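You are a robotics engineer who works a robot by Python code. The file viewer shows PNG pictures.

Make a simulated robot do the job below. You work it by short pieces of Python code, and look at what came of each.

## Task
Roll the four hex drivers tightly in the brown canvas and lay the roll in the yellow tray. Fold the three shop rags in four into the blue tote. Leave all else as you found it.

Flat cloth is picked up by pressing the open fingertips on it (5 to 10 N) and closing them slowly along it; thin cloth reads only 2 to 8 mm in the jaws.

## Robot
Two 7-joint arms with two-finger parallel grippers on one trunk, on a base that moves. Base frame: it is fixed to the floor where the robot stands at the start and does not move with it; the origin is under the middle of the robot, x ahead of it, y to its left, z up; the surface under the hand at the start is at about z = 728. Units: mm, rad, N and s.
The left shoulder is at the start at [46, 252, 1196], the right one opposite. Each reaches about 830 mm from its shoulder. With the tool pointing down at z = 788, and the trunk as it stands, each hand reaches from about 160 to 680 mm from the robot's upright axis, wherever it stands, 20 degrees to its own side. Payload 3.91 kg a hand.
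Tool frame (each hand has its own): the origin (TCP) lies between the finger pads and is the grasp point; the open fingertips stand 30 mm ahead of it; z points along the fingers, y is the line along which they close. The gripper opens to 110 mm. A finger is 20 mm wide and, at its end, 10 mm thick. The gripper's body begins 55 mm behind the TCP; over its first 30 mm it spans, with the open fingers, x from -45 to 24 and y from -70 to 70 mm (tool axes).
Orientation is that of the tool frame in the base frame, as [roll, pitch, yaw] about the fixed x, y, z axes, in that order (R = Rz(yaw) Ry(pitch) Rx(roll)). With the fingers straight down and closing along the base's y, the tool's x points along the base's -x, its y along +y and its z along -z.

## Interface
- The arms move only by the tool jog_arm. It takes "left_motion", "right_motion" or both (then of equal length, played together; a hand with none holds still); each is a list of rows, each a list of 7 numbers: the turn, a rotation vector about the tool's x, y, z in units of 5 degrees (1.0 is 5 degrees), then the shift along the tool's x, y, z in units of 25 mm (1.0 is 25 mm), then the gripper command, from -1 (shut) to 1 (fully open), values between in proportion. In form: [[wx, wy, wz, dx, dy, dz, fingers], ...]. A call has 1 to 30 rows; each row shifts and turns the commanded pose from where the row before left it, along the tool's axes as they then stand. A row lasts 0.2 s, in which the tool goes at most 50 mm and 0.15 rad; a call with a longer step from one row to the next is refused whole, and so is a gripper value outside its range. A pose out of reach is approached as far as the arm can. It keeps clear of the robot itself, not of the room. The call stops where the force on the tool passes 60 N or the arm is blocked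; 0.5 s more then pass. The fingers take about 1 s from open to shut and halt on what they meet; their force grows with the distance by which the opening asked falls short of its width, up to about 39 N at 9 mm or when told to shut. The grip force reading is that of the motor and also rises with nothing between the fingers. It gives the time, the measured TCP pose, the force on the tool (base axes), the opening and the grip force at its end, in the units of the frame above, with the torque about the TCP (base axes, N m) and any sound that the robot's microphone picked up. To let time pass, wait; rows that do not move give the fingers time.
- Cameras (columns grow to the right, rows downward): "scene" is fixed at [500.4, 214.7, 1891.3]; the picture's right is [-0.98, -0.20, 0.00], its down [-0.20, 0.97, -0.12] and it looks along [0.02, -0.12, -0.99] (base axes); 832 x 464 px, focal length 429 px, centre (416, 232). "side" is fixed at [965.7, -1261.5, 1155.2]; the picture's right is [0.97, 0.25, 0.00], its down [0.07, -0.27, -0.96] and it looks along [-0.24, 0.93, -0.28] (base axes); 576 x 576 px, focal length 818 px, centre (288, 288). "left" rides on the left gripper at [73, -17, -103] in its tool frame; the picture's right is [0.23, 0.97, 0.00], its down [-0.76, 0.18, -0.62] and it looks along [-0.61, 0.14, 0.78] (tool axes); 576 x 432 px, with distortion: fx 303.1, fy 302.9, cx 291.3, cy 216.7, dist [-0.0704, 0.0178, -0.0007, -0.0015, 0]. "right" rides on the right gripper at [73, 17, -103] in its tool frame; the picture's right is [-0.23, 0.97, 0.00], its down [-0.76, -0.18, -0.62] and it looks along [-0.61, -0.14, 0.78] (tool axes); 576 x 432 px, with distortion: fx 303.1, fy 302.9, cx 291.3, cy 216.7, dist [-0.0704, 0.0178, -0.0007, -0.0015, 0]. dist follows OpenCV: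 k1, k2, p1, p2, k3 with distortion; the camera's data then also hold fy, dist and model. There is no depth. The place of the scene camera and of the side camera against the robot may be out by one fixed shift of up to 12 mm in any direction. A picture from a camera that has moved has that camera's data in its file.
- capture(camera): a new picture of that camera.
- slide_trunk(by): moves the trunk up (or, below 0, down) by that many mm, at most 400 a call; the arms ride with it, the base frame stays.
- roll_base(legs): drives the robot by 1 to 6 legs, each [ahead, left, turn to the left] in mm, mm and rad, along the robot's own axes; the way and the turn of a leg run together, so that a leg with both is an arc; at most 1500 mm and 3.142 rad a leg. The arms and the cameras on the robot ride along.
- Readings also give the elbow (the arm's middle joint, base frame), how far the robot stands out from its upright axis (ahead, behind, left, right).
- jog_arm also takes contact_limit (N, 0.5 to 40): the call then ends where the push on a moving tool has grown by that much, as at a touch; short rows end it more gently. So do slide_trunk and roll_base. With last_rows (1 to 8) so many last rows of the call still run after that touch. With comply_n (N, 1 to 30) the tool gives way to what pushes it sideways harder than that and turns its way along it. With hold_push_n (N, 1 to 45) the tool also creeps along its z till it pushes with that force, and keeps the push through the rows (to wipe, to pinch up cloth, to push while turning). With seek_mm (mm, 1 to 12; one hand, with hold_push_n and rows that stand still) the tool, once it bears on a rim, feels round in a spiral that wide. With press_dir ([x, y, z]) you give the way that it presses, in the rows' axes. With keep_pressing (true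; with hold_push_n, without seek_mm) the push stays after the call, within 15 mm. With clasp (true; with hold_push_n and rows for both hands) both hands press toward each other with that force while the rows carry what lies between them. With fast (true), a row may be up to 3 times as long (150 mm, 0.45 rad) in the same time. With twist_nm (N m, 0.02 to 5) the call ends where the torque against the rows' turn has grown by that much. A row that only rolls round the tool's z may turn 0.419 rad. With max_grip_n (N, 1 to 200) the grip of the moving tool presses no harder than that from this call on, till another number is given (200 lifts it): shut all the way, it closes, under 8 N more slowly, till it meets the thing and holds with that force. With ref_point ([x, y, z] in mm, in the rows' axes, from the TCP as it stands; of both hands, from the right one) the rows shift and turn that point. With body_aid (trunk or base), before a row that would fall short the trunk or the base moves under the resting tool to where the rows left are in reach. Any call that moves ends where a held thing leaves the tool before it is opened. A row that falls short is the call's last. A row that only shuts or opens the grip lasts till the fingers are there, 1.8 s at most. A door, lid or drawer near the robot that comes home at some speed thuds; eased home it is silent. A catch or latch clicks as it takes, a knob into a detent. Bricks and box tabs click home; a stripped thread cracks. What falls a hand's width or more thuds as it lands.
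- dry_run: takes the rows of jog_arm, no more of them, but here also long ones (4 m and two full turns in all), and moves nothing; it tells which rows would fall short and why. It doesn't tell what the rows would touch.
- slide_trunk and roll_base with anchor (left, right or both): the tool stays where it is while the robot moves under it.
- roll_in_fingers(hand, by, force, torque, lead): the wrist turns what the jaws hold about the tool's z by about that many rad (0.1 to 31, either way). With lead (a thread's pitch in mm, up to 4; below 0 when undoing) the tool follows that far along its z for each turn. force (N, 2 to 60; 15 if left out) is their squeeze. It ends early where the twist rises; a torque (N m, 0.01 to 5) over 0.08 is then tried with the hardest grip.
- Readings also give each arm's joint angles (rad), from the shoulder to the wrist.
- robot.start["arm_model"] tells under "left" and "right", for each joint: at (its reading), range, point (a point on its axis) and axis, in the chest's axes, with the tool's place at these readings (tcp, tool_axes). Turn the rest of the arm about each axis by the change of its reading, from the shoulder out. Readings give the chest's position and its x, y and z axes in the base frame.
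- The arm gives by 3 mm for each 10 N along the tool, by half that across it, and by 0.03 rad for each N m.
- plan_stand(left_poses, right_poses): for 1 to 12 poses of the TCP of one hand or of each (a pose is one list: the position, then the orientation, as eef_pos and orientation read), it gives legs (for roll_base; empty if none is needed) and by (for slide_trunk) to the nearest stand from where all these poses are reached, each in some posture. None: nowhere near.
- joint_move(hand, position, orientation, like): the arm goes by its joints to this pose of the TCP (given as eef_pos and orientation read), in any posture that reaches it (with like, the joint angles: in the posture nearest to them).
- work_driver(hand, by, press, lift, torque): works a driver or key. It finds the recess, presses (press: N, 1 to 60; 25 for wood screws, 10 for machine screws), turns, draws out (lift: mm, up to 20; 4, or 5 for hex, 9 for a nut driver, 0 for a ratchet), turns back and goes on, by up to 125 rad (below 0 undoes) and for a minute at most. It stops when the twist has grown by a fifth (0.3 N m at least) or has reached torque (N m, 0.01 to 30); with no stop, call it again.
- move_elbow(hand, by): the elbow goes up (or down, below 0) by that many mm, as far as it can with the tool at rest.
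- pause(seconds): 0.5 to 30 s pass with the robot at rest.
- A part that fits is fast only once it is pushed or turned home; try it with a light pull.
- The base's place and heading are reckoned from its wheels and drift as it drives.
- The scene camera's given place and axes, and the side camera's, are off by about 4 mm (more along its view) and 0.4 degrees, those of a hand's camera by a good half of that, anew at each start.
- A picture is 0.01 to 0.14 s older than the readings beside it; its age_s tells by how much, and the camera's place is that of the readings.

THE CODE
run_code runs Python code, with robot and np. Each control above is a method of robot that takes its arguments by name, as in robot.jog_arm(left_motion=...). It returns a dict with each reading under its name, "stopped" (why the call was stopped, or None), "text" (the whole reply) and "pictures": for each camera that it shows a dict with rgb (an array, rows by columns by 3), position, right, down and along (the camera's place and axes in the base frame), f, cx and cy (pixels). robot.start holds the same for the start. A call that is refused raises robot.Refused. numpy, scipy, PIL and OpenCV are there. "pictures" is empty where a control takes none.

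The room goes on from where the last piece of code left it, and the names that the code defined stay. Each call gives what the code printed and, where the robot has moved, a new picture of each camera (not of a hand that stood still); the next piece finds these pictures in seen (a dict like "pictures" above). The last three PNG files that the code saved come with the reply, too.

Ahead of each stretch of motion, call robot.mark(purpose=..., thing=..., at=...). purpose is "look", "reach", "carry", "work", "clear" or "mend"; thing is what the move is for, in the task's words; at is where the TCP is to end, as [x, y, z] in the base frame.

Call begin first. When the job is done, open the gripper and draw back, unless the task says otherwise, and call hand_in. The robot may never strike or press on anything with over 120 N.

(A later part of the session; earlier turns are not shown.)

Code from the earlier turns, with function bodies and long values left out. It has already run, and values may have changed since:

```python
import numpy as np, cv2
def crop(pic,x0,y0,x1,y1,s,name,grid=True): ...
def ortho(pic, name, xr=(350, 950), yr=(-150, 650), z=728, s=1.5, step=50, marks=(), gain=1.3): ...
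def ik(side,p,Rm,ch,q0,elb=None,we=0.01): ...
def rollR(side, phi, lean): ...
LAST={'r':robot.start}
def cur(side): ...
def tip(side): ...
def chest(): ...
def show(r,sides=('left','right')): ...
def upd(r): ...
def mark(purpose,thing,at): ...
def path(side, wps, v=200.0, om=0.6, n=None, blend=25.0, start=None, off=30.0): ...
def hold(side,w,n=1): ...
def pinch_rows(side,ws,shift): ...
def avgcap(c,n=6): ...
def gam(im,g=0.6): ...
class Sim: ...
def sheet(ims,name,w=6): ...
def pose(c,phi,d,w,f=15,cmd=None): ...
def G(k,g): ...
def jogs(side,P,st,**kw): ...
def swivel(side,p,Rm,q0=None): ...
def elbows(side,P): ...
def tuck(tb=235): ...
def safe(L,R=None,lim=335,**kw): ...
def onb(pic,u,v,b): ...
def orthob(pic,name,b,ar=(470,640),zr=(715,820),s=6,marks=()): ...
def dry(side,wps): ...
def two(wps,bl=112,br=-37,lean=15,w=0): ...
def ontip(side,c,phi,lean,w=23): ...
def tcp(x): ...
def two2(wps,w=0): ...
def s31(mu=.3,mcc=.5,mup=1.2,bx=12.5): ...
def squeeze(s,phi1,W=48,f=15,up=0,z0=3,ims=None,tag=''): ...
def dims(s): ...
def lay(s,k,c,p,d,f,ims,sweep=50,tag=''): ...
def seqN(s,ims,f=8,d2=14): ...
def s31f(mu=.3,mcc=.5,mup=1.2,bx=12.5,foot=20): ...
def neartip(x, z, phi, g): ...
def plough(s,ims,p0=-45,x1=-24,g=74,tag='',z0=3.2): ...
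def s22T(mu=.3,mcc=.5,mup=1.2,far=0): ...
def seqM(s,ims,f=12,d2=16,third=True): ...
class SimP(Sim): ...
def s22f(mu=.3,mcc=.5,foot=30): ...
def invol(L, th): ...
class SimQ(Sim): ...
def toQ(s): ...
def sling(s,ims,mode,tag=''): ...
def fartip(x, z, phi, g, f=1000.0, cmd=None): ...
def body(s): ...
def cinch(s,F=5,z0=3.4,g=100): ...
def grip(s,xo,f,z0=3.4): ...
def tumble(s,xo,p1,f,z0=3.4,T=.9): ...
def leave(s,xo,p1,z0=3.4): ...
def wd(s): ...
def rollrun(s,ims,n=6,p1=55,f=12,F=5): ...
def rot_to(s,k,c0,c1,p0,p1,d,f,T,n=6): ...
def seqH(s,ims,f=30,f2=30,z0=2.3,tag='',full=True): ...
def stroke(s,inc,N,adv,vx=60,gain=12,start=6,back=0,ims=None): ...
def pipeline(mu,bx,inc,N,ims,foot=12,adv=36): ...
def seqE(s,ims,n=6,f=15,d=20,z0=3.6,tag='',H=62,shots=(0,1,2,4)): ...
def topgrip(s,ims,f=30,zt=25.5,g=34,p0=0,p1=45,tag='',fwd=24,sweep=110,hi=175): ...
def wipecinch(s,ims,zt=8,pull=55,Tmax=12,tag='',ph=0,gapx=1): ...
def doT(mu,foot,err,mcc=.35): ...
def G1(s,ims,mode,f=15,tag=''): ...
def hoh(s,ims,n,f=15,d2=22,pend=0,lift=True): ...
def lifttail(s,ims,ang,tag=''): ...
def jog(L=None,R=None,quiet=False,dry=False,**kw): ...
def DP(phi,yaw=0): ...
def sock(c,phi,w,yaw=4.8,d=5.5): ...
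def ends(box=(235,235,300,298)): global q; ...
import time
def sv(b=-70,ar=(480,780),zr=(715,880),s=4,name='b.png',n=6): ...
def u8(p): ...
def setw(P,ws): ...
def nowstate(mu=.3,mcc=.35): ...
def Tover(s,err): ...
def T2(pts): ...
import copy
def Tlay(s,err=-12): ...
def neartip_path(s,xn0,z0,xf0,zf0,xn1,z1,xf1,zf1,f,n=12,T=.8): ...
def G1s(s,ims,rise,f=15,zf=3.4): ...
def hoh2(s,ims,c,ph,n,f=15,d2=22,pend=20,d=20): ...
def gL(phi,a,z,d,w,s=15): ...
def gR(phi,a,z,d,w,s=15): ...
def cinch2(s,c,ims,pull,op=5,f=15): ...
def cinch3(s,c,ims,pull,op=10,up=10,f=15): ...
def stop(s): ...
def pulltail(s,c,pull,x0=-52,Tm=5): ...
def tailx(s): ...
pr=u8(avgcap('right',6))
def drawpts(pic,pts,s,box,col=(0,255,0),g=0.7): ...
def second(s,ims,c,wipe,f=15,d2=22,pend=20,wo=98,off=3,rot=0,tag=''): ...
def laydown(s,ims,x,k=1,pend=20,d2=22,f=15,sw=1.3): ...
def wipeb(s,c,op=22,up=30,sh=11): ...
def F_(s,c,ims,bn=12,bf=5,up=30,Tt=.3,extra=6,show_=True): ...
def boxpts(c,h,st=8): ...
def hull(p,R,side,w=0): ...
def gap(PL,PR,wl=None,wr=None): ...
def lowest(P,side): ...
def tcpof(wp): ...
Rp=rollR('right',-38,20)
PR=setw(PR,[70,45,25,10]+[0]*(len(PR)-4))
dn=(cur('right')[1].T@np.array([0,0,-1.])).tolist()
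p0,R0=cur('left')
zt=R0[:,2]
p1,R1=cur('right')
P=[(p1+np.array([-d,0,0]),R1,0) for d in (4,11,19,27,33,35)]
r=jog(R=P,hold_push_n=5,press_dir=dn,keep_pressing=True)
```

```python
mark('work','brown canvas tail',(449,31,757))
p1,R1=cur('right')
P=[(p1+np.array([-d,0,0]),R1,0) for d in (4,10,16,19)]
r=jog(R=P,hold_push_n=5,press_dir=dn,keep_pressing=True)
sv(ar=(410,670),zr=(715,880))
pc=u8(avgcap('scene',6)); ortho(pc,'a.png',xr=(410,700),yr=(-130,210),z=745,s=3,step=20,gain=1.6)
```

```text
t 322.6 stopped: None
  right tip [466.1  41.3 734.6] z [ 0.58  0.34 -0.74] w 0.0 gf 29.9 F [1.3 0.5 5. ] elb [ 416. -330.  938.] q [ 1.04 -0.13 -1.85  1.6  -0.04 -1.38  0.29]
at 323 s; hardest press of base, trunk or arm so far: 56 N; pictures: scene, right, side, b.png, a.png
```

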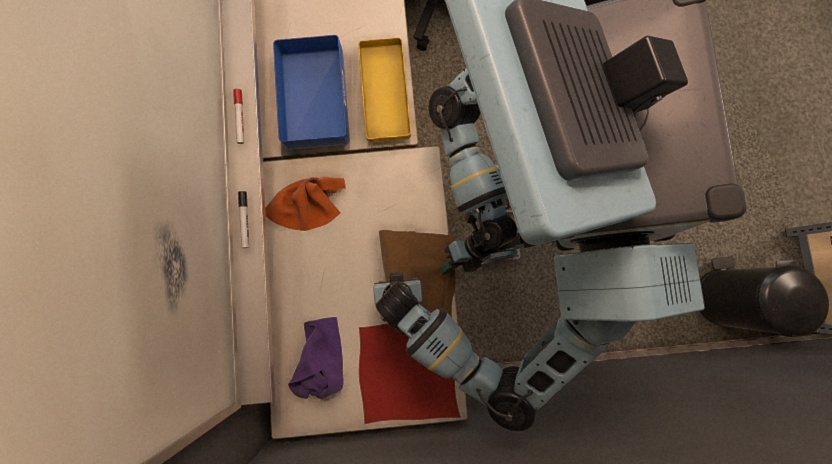

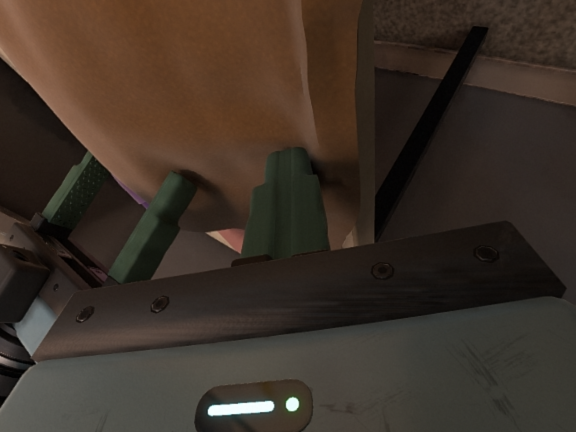

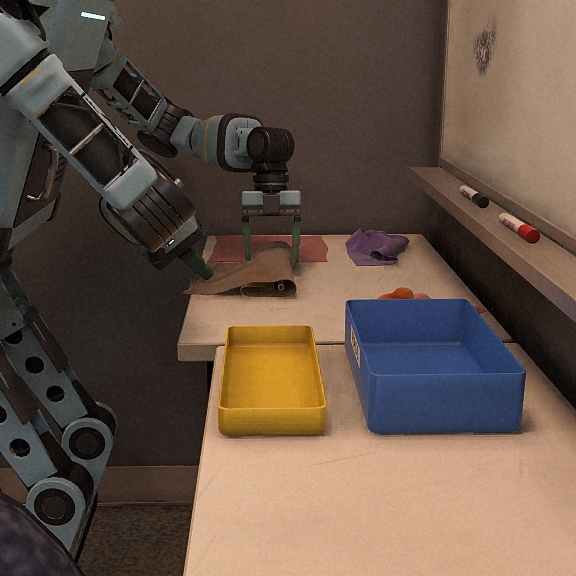

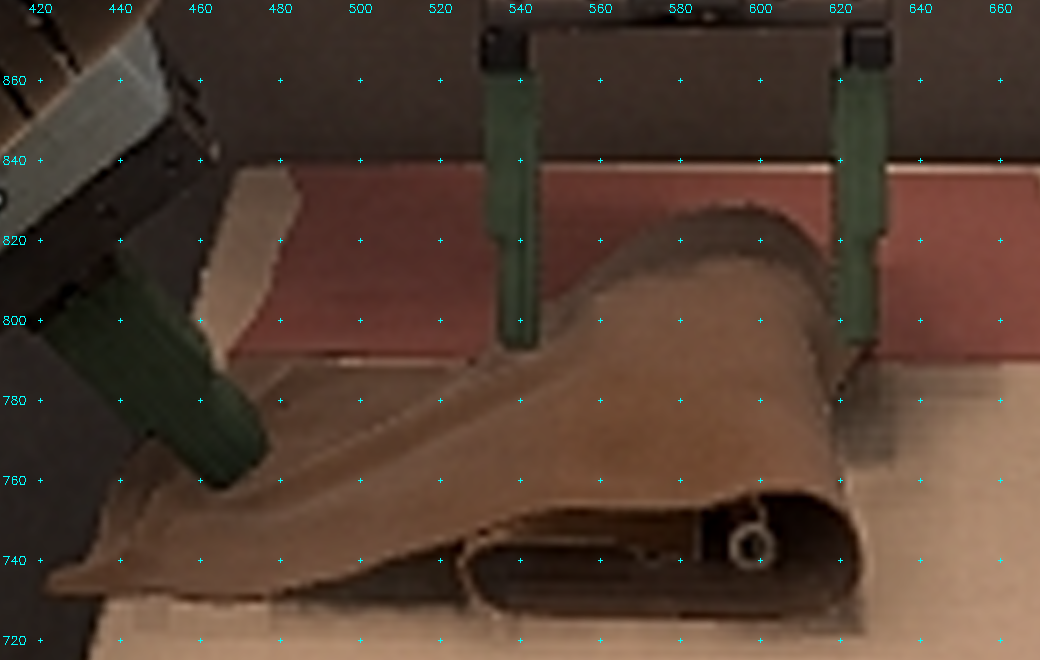

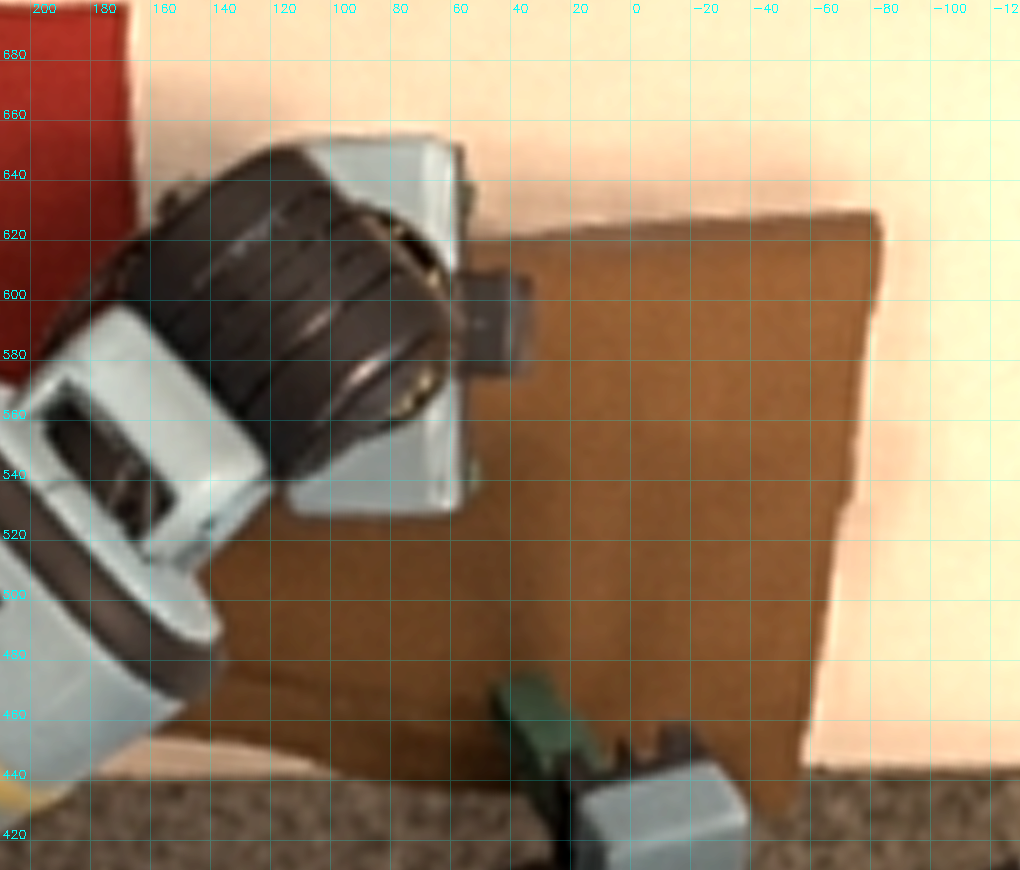

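```python
def state2(mu,mcc):
    s=SimP(mu,mu,mu_cc=mcc);s.H[:,0]=1000
    P=np.array([[24,45],[18,47],[-15,47],[-40,34],[-55,15],[-48,3],[-25,1],[20,1],[30,10],[30,36],[21,50],[-18,50],[-122,1.5],[-400,1.5]],float)
    L=np.r_[0,np.cumsum(np.linalg.norm(np.diff(P,axis=0),axis=1))];u=np.arange(s.n)*s.h
    s.x=np.interp(u,L,P[:,0])+1j*np.interp(u,L,P[:,1]);s.v[:]=0
    i=int(np.argmin(abs(s.x-complex(-124,1.5))));s.pin=(i,s.x[i]);s.go(.2);return s,i
def G1w(s,i,ims,z0=36,xn0=-42,xn1=-33,extra=4,zend=4.5):
    xf=40;p=s.pin[1];top=complex(-20,48)
    s.H[0,:6]=((xn0+xf)/2,z0+6,0,xf-xn0,xf-xn0,15);s.Hv[:]=0
    L0=abs(p-top)
    for k in range(1,11):
        z=z0+(zend-z0)*k/10;xk=xn0+(xn1-xn0)*k/10
        rr=L0+extra*k/10-abs(complex(xk,z)-top);px=xk-np.sqrt(max(rr**2-(z-1.2)**2,1))
        s.pin=(i,complex(px,1.2));s.go(.06,A=((xk+xf)/2,z,0,xf-xk,15))
    s.pin=None;ims.append(s.img(0,'down'))
    s.go(.4,A=(-1,zend,0,0,15));stop(s);ims.append(s.img(0,'grip'));return complex(-1,zend)
def hohN(s,c,ims,n,f=15,d2=22,wo=76,lays=()):
    d=19;c0=c+1j*d;x=c0.real;cj=complex(x,75);dj=d
    s.go(.3,A=pose(c0+15j,0,d,0,f));rot_to(s,0,c0+15j,cj,0,45,d,f,.4);s.go(.05,A=pose(cj,45,d,0,f));out={}
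    for i in range(1,n):
        k=i%2;j=1-k;cc=s.c.mean();cc=cj+np.clip((cc-cj).real,-5,5)+1j*np.clip((cc-cj).imag,-5,5)
        s.H[k,:6]=(*pose(cc,-45,-45,wo)[:3],wo,wo,f);s.Hv[:]=0;s.go(.3,**G(k,pose(cc,-45,d2,wo,f)));s.go(.4,**G(k,pose(cc,-45,d2,0,f)))
        w=s.H[j,3]+24;s.go(.2,**G(j,pose(cj,45,dj,w,f)));s.go(.25,**G(j,pose(cj,45,-45,w,f)));s.H[j,0]=1000;dj=d2
        if i+1 in lays:
            q=copy.deepcopy(s);pend=20 if i==1 else -10
            rot_to(q,k,cc,complex(x,66),-45,pend,d2,f,.4);q.go(.3,**G(k,pose(complex(x,91),pend,d2,0,f)));q.go(.2);laydown(q,ims,x,k,pend);out[i+1]=dims(q)
        if i<n-1: rot_to(s,k,cc,cj,-45,45,d2,f,.6);ims.append(s.img(x,f'g{i+1}'))
    return out
t0=time.time();IM={}
for mu,mcc in ((.15,.4),):
    ims=[];s,i=state2(mu,mcc);ims.append(s.img(-20,'now'));c=G1w(s,i,ims);print(mu,hohN(s,c,ims,6,lays=(2,3,6)),round(time.time()-t0));IM[mu]=ims
for mu,mcc in ((.3,.35),):
    ims=[];s,i=state2(mu,mcc);ims.append(s.img(-20,'now'));c=G1w(s,i,ims);print(mu,hohN(s,c,ims,6,lays=(2,3,6)),round(time.time()-t0));IM[mu]=ims
sheet(IM[.15]+IM[.3],'a.png',5)
```

```text
0.15 {2: '70x51 P205', 3: '132x46 P301', 6: '109x57 P282'} 35
0.3 {2: '69x52 P209', 3: '106x56 P258', 6: '111x48 P268'} 68
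at 323 s; hardest press of base, trunk or arm so far: 56 N; pictures: a.png
```

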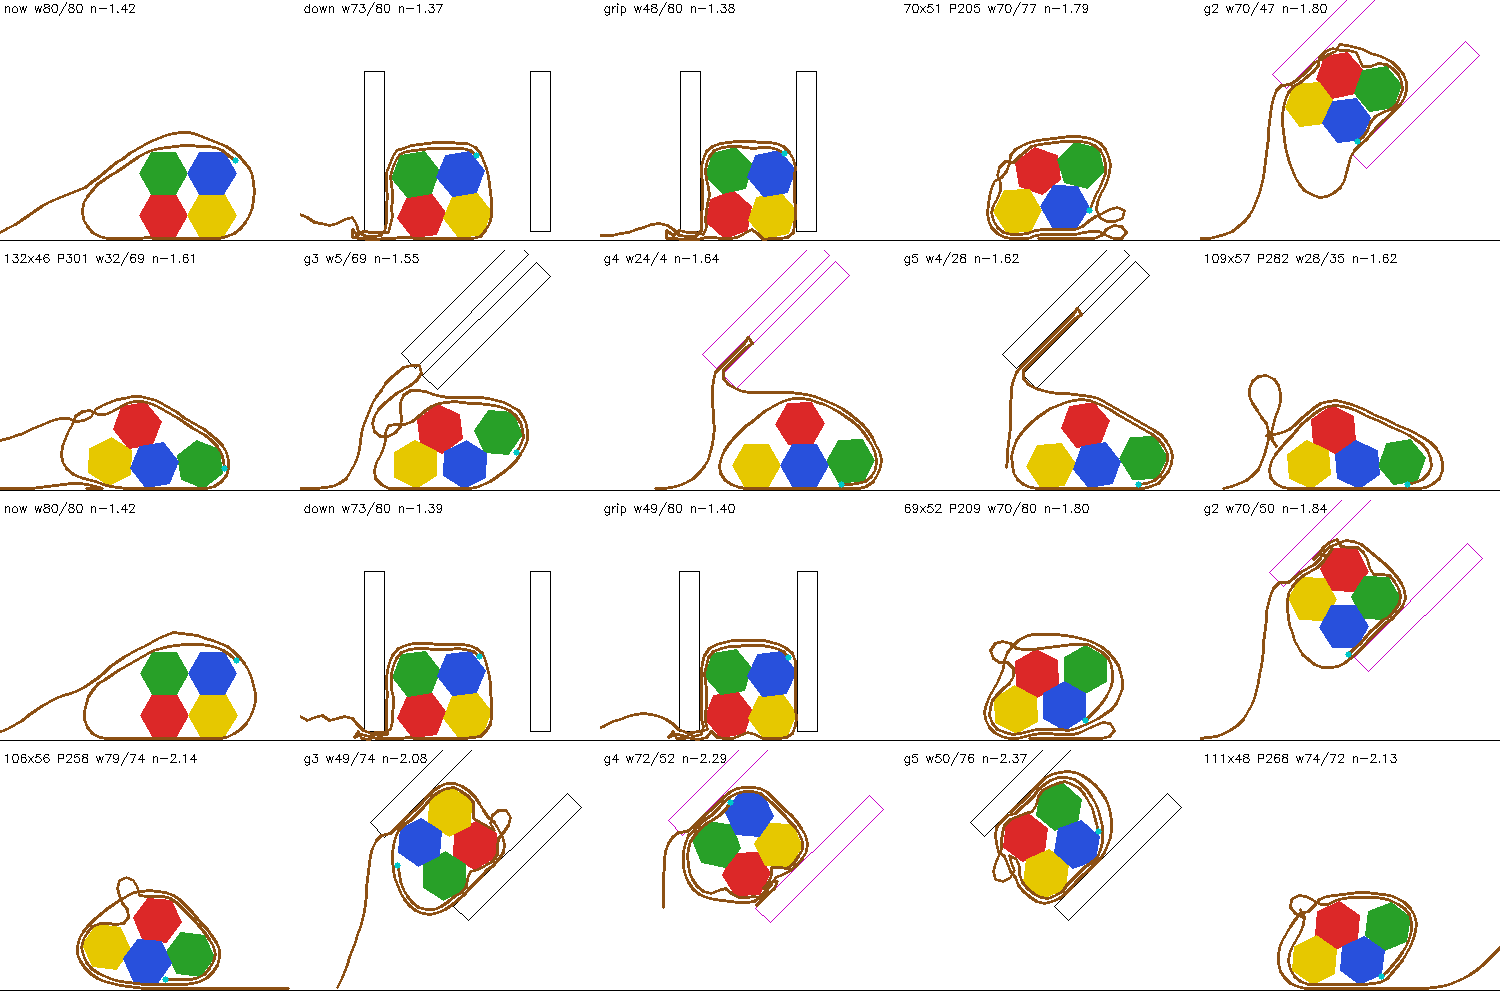

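```python
def flapstate(extra,mu=.26,mcc=.26):
    s=SimP(mu,mu,mu_cc=mcc,mu_t=.26);s.H[:,0]=1000
    P=[[27.5,12],[27,35],[20,46],[-20,46],[-28,35],[-29,10],[-21,1],[450,1.]]
    if extra>0: P=[[36+extra-8,3.4],[33,4.5]]+P
    elif extra>-8: P=[[29,4-extra]]+P
    else: P=[[27.5,4-extra]]+P[1:]
    P=np.array(P,float);L=np.r_[0,np.cumsum(np.linalg.norm(np.diff(P,axis=0),axis=1))];u=np.arange(s.n)*s.h
    s.x=np.interp(u,L,P[:,0])+1j*np.interp(u,L,P[:,1]);s.v[:]=0;s.go(1.0);return s
def Thold(s,err=-8):
    i=107;L=s.x[i].real-19
    pts=[invol(L-14,np.radians(a)) for a in (15,30,50,70)]+[invol(L+err,np.radians(a)) for a in (90,105,120,135,150,165,180,190,197)]
    s.pull(i,pts,v=250);s.go(.3);return i
def G1inv(s,i,ims,R=46,zend=3.6):
    top=complex(s.c.real.min()-8,47.5);p=s.pin[1];xf=s.c.real.max()+32;L0=abs(p-top);a0=np.angle(p-top)%(2*np.pi)
    end=complex(s.c.real.min()-12.1-7,zend);a1=np.angle(end-top)%(2*np.pi);R=abs(end-top)+2
    tp=top+R*np.exp(1j*a0);s.H[0,:6]=((tp.real+xf)/2,tp.imag+8,0,xf-tp.real,xf-tp.real,15);s.Hv[:]=0
    for k in range(0,11):
        tp=top+(R-2*k/10)*np.exp(1j*(a0+(a1-a0)*k/10));dz=tp.imag-p.imag*(1-k/10)-1.2*k/10
        s.pin=(i,complex(tp.real-np.sqrt(max((L0-R-2*k/10)**2-dz**2,1)),p.imag*(1-k/10)+1.2*k/10));s.go(.06,A=((tp.real+xf)/2,tp.imag,0,xf-tp.real,15))
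    s.pin=None;xc=tp.real+27
    neartip_path(s,tp.real,zend,xf,zend,tp.real,zend,tp.real+54,zend,15,n=4,T=.3);s.go(.3,A=(xc,zend,0,0,15));stop(s);ims.append(s.img(xc,'G1'));return complex(xc,zend)
t0=time.time();ims=[]
for extra in (-15,2,27):
    s=flapstate(extra);ims.append(s.img(0,f'flap {extra}'));i=Thold(s);ims.append(s.img(-10,'T'));c=G1inv(s,i,ims)
    tmp=[];x=second(s,tmp,c,0,wo=74,off=-2,pend=20);ims+=tmp[1:3];laydown(s,ims,x);print(extra,dims(s),round(time.time()-t0))
sheet(ims,'a.png',6)
```

```text
-15 79x54 P222 24
2 75x50 P211 45
27 139x53 P318 69
at 323 s; hardest press of base, trunk or arm so far: 56 N; pictures: a.png
```

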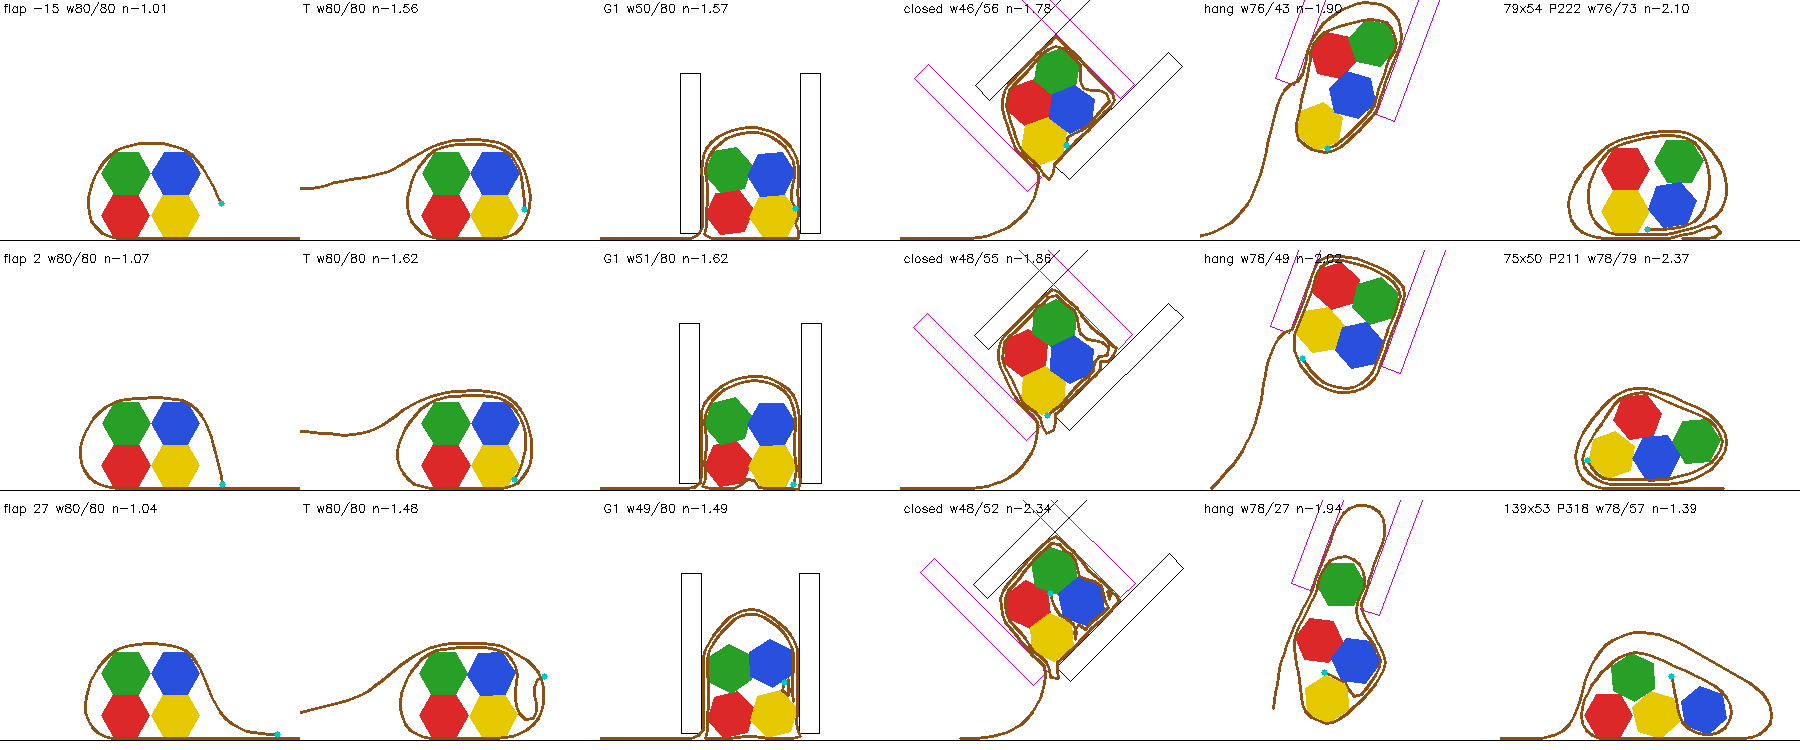

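```python
def st2(mu,mcc):
    s,i=state2(mu,mcc);s.mu=(s.mu[0],s.mu[1],s.mu[2],.26,s.mu[4]);return s,i
def second2(s,ims,c,f=15,d2=23,pend=20,wo=74,off=-3):
    d=19;c0=c+1j*d;x=c0.real;c1=complex(x,72)
    s.go(.3,A=pose(c0+15j,0,d,0,15));rot_to(s,0,c0+15j,c1,0,45,d,15,.4);s.go(.1,A=pose(c1,45,d,0,15))
    cc=s.c.mean();ce=cc+off*np.exp(1j*np.pi/4)
    s.H[1,:6]=(*pose(ce,-45,-45,wo)[:3],wo,wo,f);s.Hv[:]=0;s.go(.4,B=pose(ce,-45,d2,wo,f));ims.append(s.img(x,'in'))
    s.go(.3,B=pose(cc,-45,d2,54,f));s.go(.2,B=pose(cc,-45,d2,0,f))
    w=s.H[0,3]
    for dw in (3,6,9,14,26): s.go(.12,A=pose(c1,45,d,w+dw,15))
    s.go(.25,A=pose(c1,45,-45,w+26,15));s.H[0,0]=1000
    c=complex(x,70);rot_to(s,1,cc,c,-45,pend,d2,f,.5);s.go(.3,B=pose(complex(x,91),pend,d2,0,f));s.go(.3);ims.append(s.img(x,'hang'))
    return x
t0=time.time();ims=[];S6={}
for mu,mcc,ex in ((.26,.26,4),(.2,.3,10),(.33,.26,0)):
    s,i=st2(mu,mcc);tmp=[];c=G1w(s,i,tmp,extra=ex);ims.append(tmp[-1]);S6[mu]=(copy.deepcopy(s),c,i)
    x=second2(s,ims,c);laydown(s,ims,x);print(mu,dims(s),round(time.time()-t0))
sheet(ims,'a.png',4)
```

```text
0.26 80x53 P217 11
0.2 154x131 P488 24
0.33 98x49 P239 35
at 323 s; hardest press of base, trunk or arm so far: 56 N; pictures: a.png
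```

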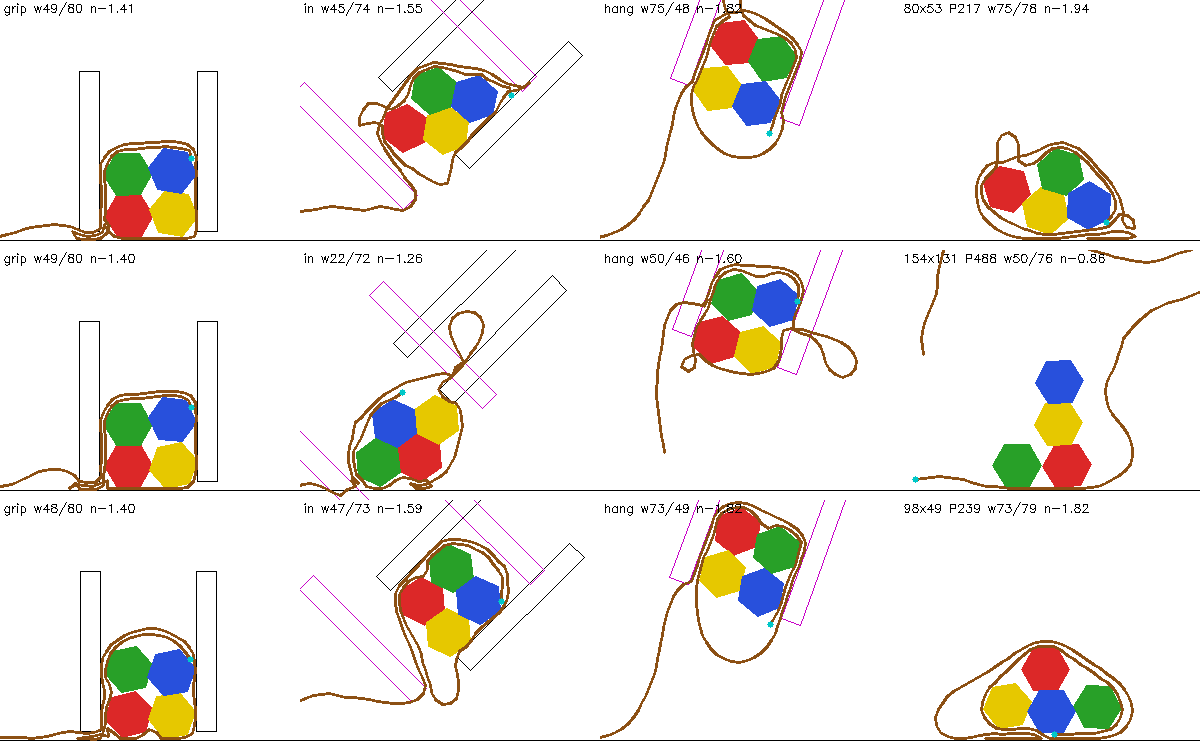

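```python
def openstate(mu,mcc):
    s=SimP(mu,mu,mu_cc=mcc,mu_t=.26);s.H[:,0]=1000
    P=np.array([[27,40],[18,47],[-15,47],[-40,34],[-53,15],[-47,3],[-25,1],[450,1]],float)
    L=np.r_[0,np.cumsum(np.linalg.norm(np.diff(P,axis=0),axis=1))];u=np.arange(s.n)*s.h
    s.x=np.interp(u,L,P[:,0])+1j*np.interp(u,L,P[:,1]);s.v[:]=0;s.go(.3);return s
def scoopG1(s,ims,rise=30,f=15):
    # near pad pushes the bulge in and up with the far pad clear, backs off, goes down, then both close
    g=108;xn=-60;s.H[0,:6]=(xn+g/2,60,0,g,g,f);s.go(.3,A=(xn+g/2,3.4,0,g,f))
    s.go(.6,A=(-28.5+g/2,3.4+rise,0,g,f));s.go(.2,A=(-28.5+g/2,3.4+rise,0,g,f));ims.append(s.img(0,'scoop'))
    if rise>0: s.go(.1,A=(-40+g/2,3.4+rise,0,g,f));s.go(.25,A=(-42+g/2,3.4,0,g,f));xn=-42
    else: xn=-28.5
    neartip_path(s,xn,3.4,xn+g,3.4,-27,3.4,50,3.4,f,n=4,T=.3);neartip_path(s,-27,3.4,50,3.4,-27,3.4,26,3.4,f,n=4,T=.3)
    s.go(.3,A=(-.5,3.4,0,0,f));stop(s);ims.append(s.img(0,'G1'));return complex(-.5,3.4)
def quarter(s,ims,c,f=15,d2=21,wo=66,H=54):
    d=19;c0=c+1j*d;x=c0.real;c1=complex(x+15,H)
    s.go(.2,A=pose(c0+8j,0,d,0,f));rot_to(s,0,c0+8j,c1,0,45,d,f,.5);s.go(.1,A=pose(c1,45,d,0,f))
    cc=s.c.mean();s.H[1,:6]=(*pose(cc,-45,-45,wo)[:3],wo,wo,f);s.Hv[:]=0;s.go(.4,B=pose(cc,-45,d2,wo,f));ims.append(s.img(x,'in'))
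    s.go(.4,B=pose(cc,-45,d2,0,f));w=s.H[0,3]
    for dw in (3,6,10): s.go(.12,A=pose(c1,45,d,w+dw,f))
    s.go(.3,A=pose(c1,45,-45,w+10,f));s.H[0,0]=1000;ims.append(s.img(x,'held'))
    c2=complex(cc.real+16,max(d2+4.5,27));rot_to(s,1,cc,c2,-45,0,d2,f,.7);w=s.H[1,3]
    s.go(.3,B=pose(c2,0,d2,w+22,f));s.go(.3,B=pose(c2,0,-45,w+22,f));s.H[1,0]=1000;s.go(.3);ims.append(s.img(c2.real,'laid'))
t0=time.time();ims=[];S7={}
for mu,mcc,rise in ((.26,.26,0),(.26,.26,28),(.2,.3,0),(.35,.26,28)):
    s=openstate(mu,mcc);c=scoopG1(s,ims,rise);quarter(s,ims,c);S7[mu,rise]=s;print(mu,round(time.time()-t0))
sheet(ims,'a.png',5)
```

```text
0.26 9
0.26 20
0.2 30
0.35 39
at 323 s; hardest press of base, trunk or arm so far: 56 N; pictures: a.png
```

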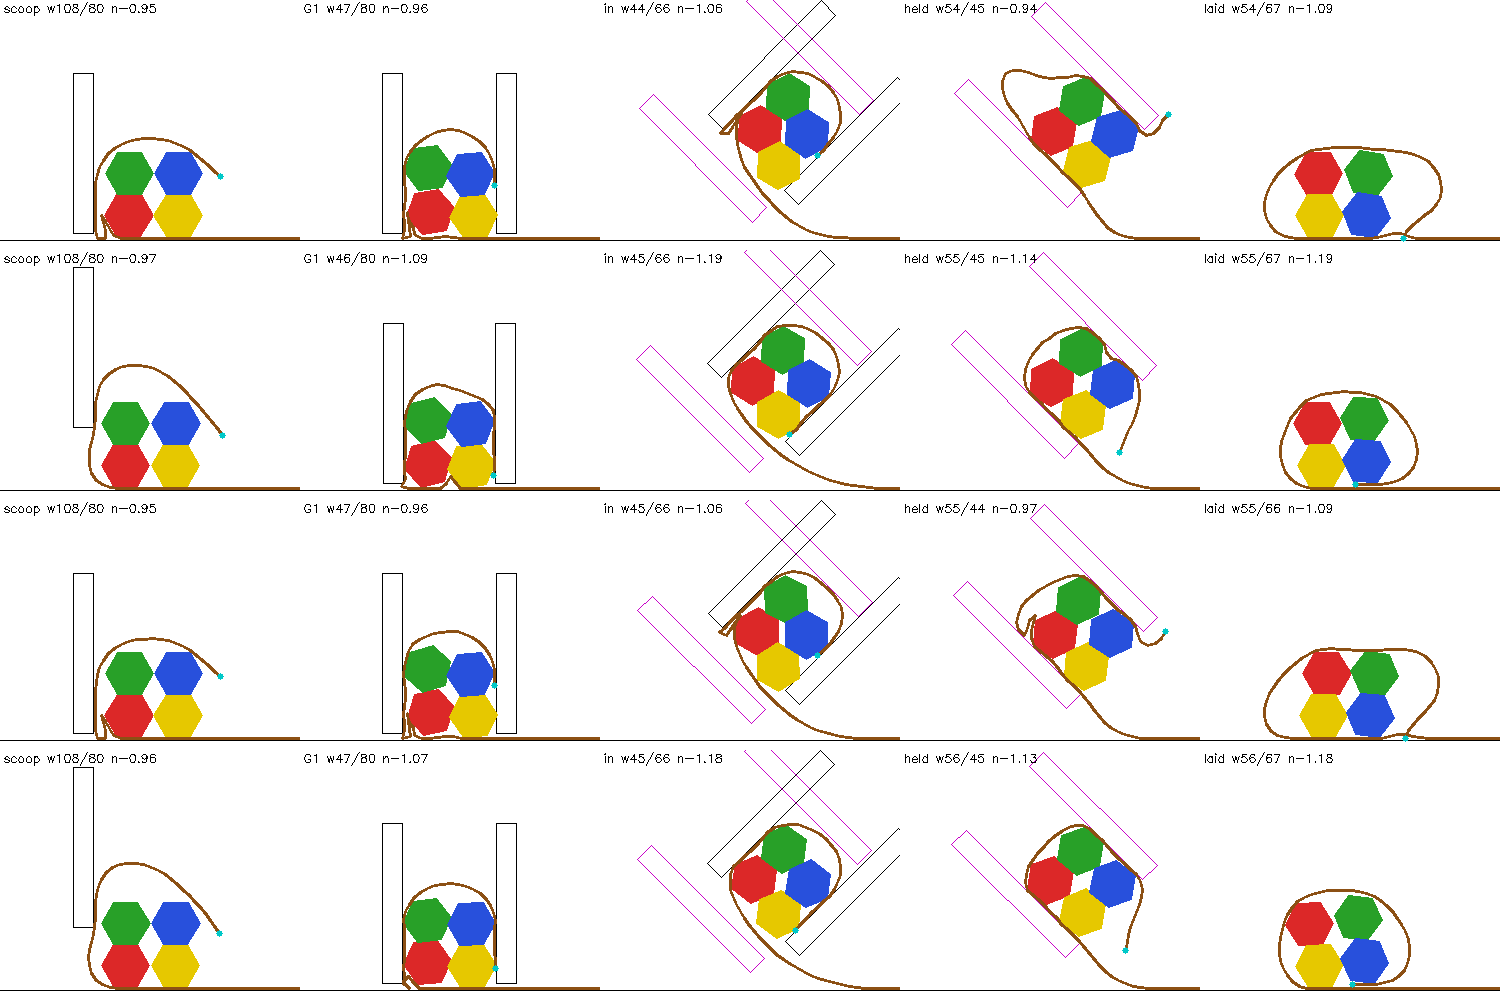

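```python
tl,tr=tip('left'),tip('right');Rl,Rr=cur('left')[1],cur('right')[1]
RS=rollR('left',-20,8)
PL=path('left',[(tl+np.array([0,7,32.]),Rl,81),(np.array([560,110,812.]),rollR('left',-5,10),40),(np.array([530,150,800.]),rollR('left',-8,8),0)],v=110,blend=15,n=9)
PR=path('right',[(tr+np.array([0,0,14.]),Rr,10),(np.array([476,36,756.]),rollR('right',0,15),26)],v=110,om=0.5,blend=8,n=9)
PL=setw(PL,[81,81,70,55,40,25,12,0,0])
print(elbows('left',PL)[:,1].round(),gap(PL,PR),lowest(PR,'right'),lowest(PL,'left'))
mark('mend','brown canvas tail',(476,28,785))
r=jog(L=PL,R=PR)
sv(ar=(410,670),zr=(715,880))
pr=u8(avgcap('right',4));crop(dict(pr,rgb=gam(pr['rgb'],0.7)),100,0,500,260,2,'c.png')
```

```text
[322. 327. 336. 350. 363. 374. 385. 394. 399.] [64. 65. 57. 40. 32. 40. 51. 61. 66.] [733.1 737.8 739.4 741.4 743.6 746.1 748.8 751.8 753.4] [770.8 786.6 796.4 801.  805.2 805.7 802.5 799.2 797.2]
Traceback (most recent call last):
  File "code182", line 8, in <module>
    r=jog(L=PL,R=PR)
  File "code113", line 7, in jog
    if m.max()>max(372,min(b0,372)+3): raise RuntimeError(f'left elbow would reach b={m.max():.0f} at row {int(m.argmax())}')
                                       ^^^^^^^^^^^^^^^^^^^^^^^^^^^^^^^^^^^^^^^^^^^^^^^^^^^^^^^^^^^^^^^^^^^^^^^^^^^^^^^^^^^^^^
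RuntimeError: left elbow would reach b=405 at row 8
at 323 s; hardest press of base, trunk or arm so far: 56 N; pictures: none, as the robot has not moved
```

```python
def elb_at(side,poses,db=0,da=0,q=None):
    cp,ca=chest();ch=(cp+np.array([da,db,0]),ca);q=np.array(LAST['r'][side+'_joint angles']) if q is None else q;out=[]
    for p,R,_ in poses:
        q,e,pts=ik(side,p,R,ch,q);out.append(np.r_[pts[3].round(),round(e,1),q.round(2)])
    return np.array(out)
np.set_printoptions(suppress=True,linewidth=160)
Ls=[tcpof(x) for x in [(tl,Rl,0),(np.array([590,130,812.]),rollR('left',0,5),0),(np.array([570,200,790.]),rollR('left',0,5),0),(np.array([520,130,770.]),rollR('left',-15,5),0),(np.array([520,50,735.]),rollR('left',-22,8),0),(np.array([552,50,768.]),rollR('left',-22,8),0)]]
Rs=[tcpof(x) for x in [(tr,Rr,0),(np.array([470,36,735.]),rollR('right',0,18),0),(np.array([500,36,860.]),rollR('right',0,20),0),(np.array([640,36,925.]),rollR('right',0,25),0),(np.array([480,36,745.]),rollR('right',-35,20),0),gR(-45,575,800,24,74),gR(0,575,820,24,50)]]
for db in (-80,):
    print(elb_at('left',Ls,db));print(elb_at('right',Rs,db))
```

```text
[[ 331.    280.   1017.      0.      0.84    0.94   -0.82    1.83    1.14   -1.37   -0.92]
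 [ 324.    305.   1054.      0.      0.9     1.07   -0.78    1.87    1.19   -1.49   -0.96]
 [ 290.    328.   1082.      0.      0.79    1.22   -0.76    1.79    1.27   -1.33   -1.13]
 [ 251.    340.   1098.      0.      0.52    1.32   -0.79    2.17    0.84   -1.     -0.69]
 [ 249.    308.   1025.      0.      0.44    1.09   -0.83    2.19    0.49   -1.02   -0.55]
 [ 269.    307.   1029.      0.      0.55    1.08   -0.8     2.19    0.61   -1.1    -0.61]]
[[ 388.   -334.    951.      0.      1.     -0.37   -1.83    1.27   -0.02   -1.29    0.26]
 [ 402.   -333.    962.      0.      1.01   -0.37   -1.4     1.12    0.64   -1.28   -0.18]
 [ 440.   -334.    997.      0.      1.17   -0.37   -1.25    1.33    0.75   -1.53   -0.13]
 [ 502.   -333.   1111.      0.      1.61   -0.37   -1.32    0.88    1.28   -1.25   -0.4 ]
 [ 424.   -334.    981.      0.      1.16   -0.37   -1.89    1.31    0.19   -1.27    0.34]
 [ 458.   -343.   1013.      0.      1.31   -0.34   -1.84    1.21    0.15   -1.13    0.28]
 [ 462.   -333.   1027.      0.      1.31   -0.37   -1.37    0.95    0.98   -1.19   -0.33]]
at 323 s; hardest press of base, trunk or arm so far: 56 N; pictures: none, as the robot has not moved
```

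```python
mark('mend','brown canvas tail',(476,28,785))
PL=setw(path('left',[(tl+np.array([0,7,34.]),Rl,81)],n=3),81);PR=setw(path('right',[(tr+np.array([2,0,16.]),Rr,10)],n=3),[0,14,26])
r=jog(L=PL,R=PR,quiet=True)
r=upd(robot.roll_base(legs=[[0,-60,0]],anchor='both')); show(r); print(chest()[0])
PL=path('left',[(np.array([600,130,812.]),rollR('left',3,6),40),(np.array([585,200,800.]),rollR('left',3,3),0)],v=110,blend=15,n=8)
PR=setw(path('right',[(np.array([476,36,756.]),rollR('right',0,18),26)],n=8),26)
PL=setw(PL,[75,60,45,30,15,0,0,0])
print(elbows('left',PL)[:,1].round(),gap(PL,PR),lowest(PR,'right'),lowest(PL,'left'))
r=jog(L=PL,R=PR)
sv(ar=(410,670),zr=(715,880))
pr=u8(avgcap('right',4));crop(dict(pr,rgb=gam(pr['rgb'],0.7)),100,0,500,260,2,'c.png')
```

```text
t 325.3 stopped: None
  left tip [586.9  71.5 798.6] z [ 0.01 -0.21 -0.98] w 80.6 gf 0.1 F [ 0.9  0.8 -0.6] elb [ 345.  312. 1015.] q [ 0.89  0.9  -0.82  1.92  1.14 -1.47 -0.81]
  right tip [467.6  43.5 747.9] z [ 0.58  0.34 -0.74] w 26.0 gf 0.0 F [-0.6  0.4  0.2] elb [ 407. -331.  945.] q [ 1.03 -0.24 -1.81  1.48 -0.01 -1.38  0.25]
[ 195.72442657 -188.13707461 1202.2       ]
[314. 317. 320. 324. 331. 339. 345. 348.] [ 71.  77.  78.  79.  82.  91. 106. 114.] [732.5 735.4 738.3 741.4 744.6 747.9 751.2 752.9] [798.6 802.4 806.5 808.2 806.1 803.5 800.5 799. ]
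t 327.4 stopped: None
  left tip [584.6 199.4 801. ] z [-0.05 -0.06 -1.  ] w 46.0 gf 0.0 F [ 0.5  1.  -0.1] elb [ 321.  348. 1057.] q [ 0.89  1.08 -0.79  1.8   1.2  -1.51 -1.03]
  right tip [475.7  35.5 757.2] z [-0.    0.31 -0.95] w 26.0 gf 0.1 F [-0.5  0.7  0.3] elb [ 428. -338.  958.] q [ 1.07 -0.22 -1.42  1.36  0.72 -1.35 -0.1 ]
at 329 s; hardest press of base, trunk or arm so far: 56 N; pictures: scene, right, left, side, b.png, c.png
```

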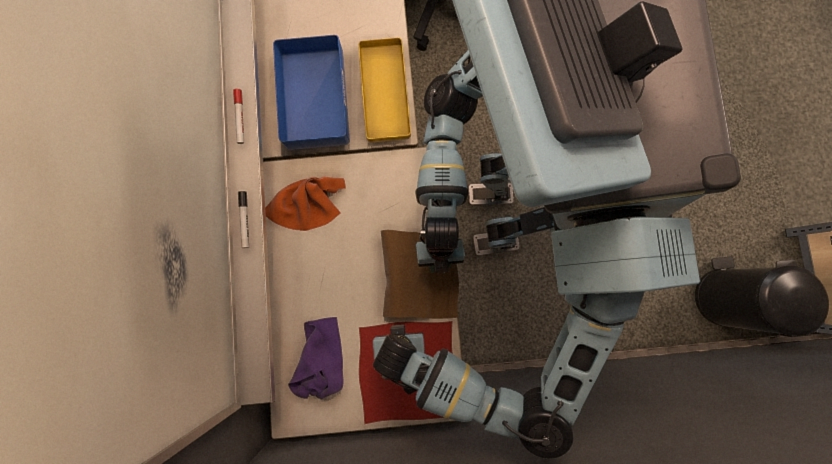

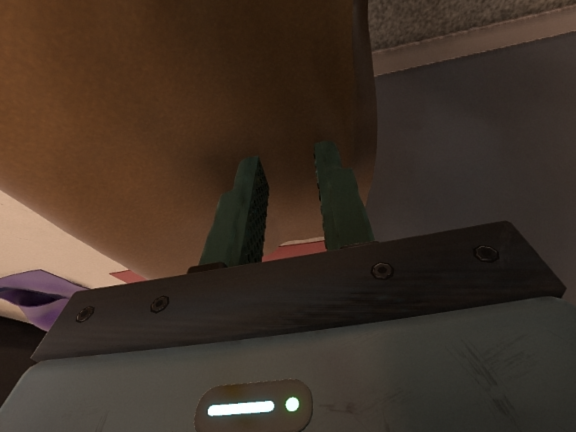

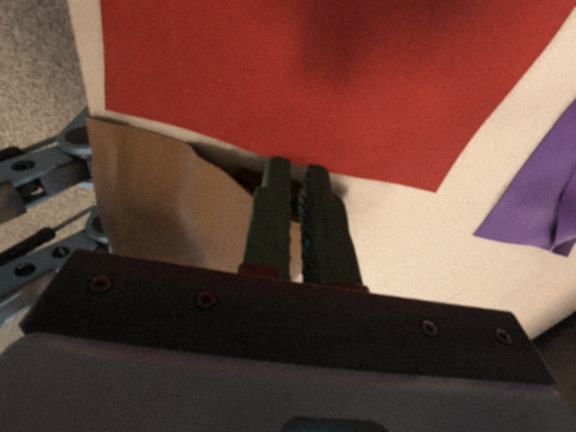

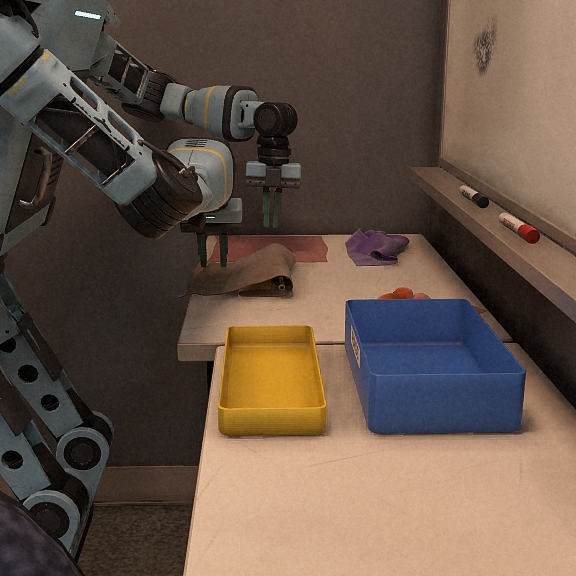

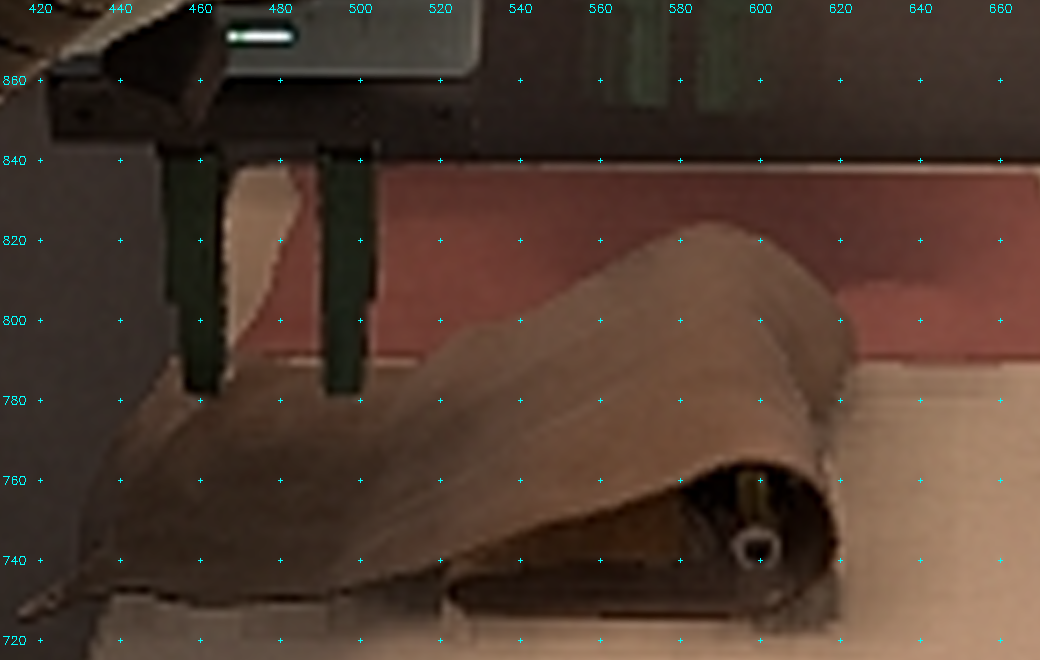

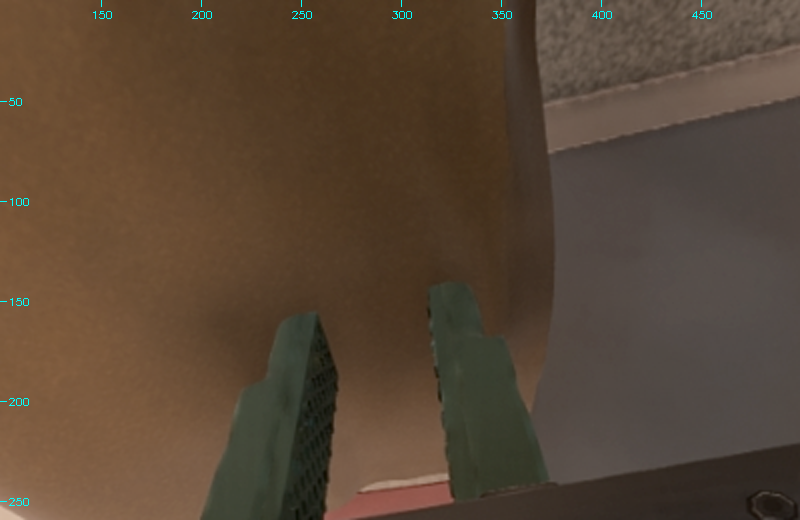

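```python
mark('mend','brown canvas tail',(467,27,759))
PR=setw(path('right',[(np.array([467,35,733.5]),rollR('right',0,18),26)],v=60),26)
r=jog(R=PR,quiet=True)
dn=(cur('right')[1].T@np.array([0,0,-1.])).tolist()
r=jog(R=pinch_rows('right',[26,26,26,22,18,14,0,0],0),hold_push_n=7,press_dir=dn)
# lift the tail off the stack
W=[(np.array([474,36,780.]),rollR('right',0,18),0),(np.array([510,36,850.]),rollR('right',0,20),0),(np.array([565,36,895.]),rollR('right',0,22),0),(np.array([640,36,900.]),rollR('right',-8,24),0)]
PR=path('right',W,v=130,blend=20)
print(gap(hold('left',0,len(PR)),PR)); r=jog(R=PR,dry=True)
```

```text
t 337.7 stopped: None
  right tip [466.6  35.6 729.4] z [ 0.    0.31 -0.95] w 2.6 gf 4.4 F [ 0.  -0.2  8. ] elb [ 416. -336.  950.] q [ 1.03 -0.23 -1.46  1.31  0.68 -1.3  -0.11]
[118. 111. 107. 109. 111. 116. 115. 114. 114. 115. 115. 115.]
dry 12 every row is in reach
at 338 s; hardest press of base, trunk or arm so far: 56 N; pictures: scene, right, left, side
```

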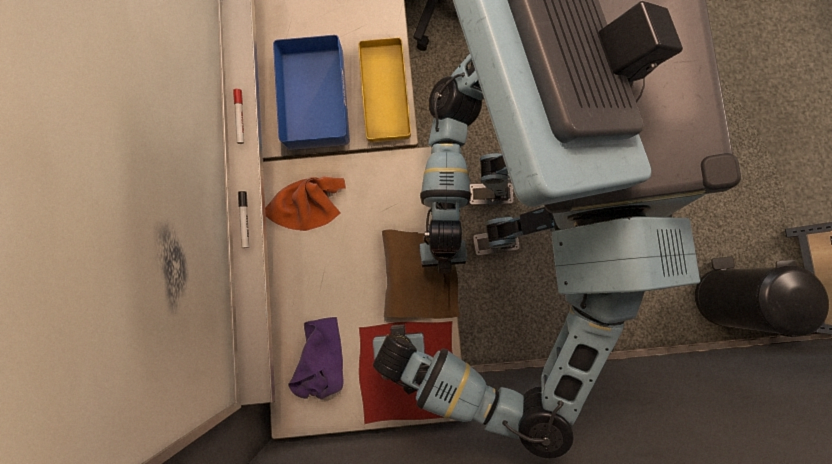

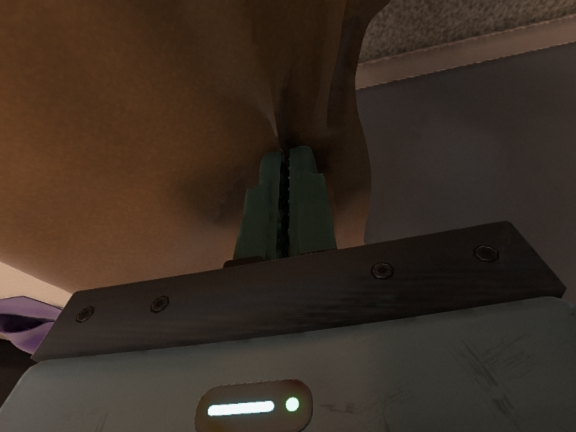

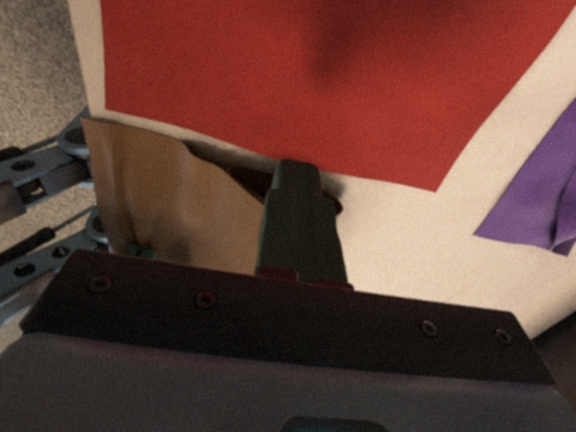

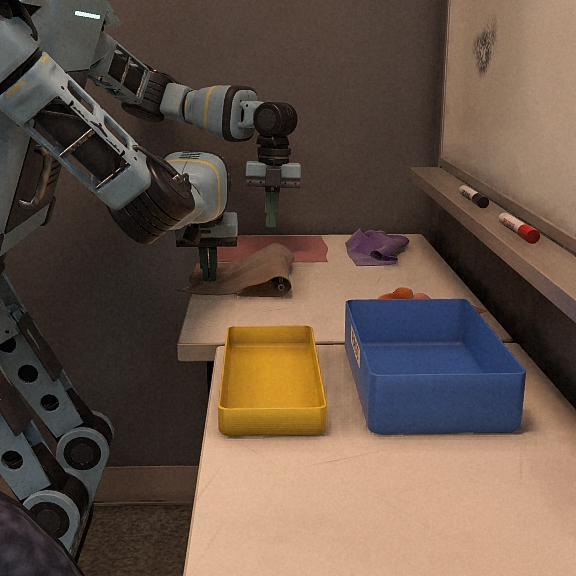

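```python
mark('mend','brown canvas tail',(636,24,927))
r=jog(R=PR)
sv(ar=(470,730),zr=(715,930))
pl=u8(avgcap('left',4));crop(dict(pl,rgb=gam(pl['rgb'],0.7)),100,100,420,290,3,'c.png')
pc=u8(avgcap('scene',6)); ortho(pc,'a.png',xr=(450,700),yr=(-130,210),z=755,s=3,step=20,gain=1.6)
```

```text
t 340.7 stopped: None
  right tip [641.3  34.8 896.4] z [ 0.13  0.41 -0.91] w 1.8 gf 39.1 F [-0.4  0.7 -0.1] elb [ 489. -330. 1038.] q [ 1.36 -0.25 -1.14  1.19  0.84 -1.39 -0.37]
at 342 s; hardest press of base, trunk or arm so far: 56 N; pictures: scene, right, side, b.png, c.png, a.png
```

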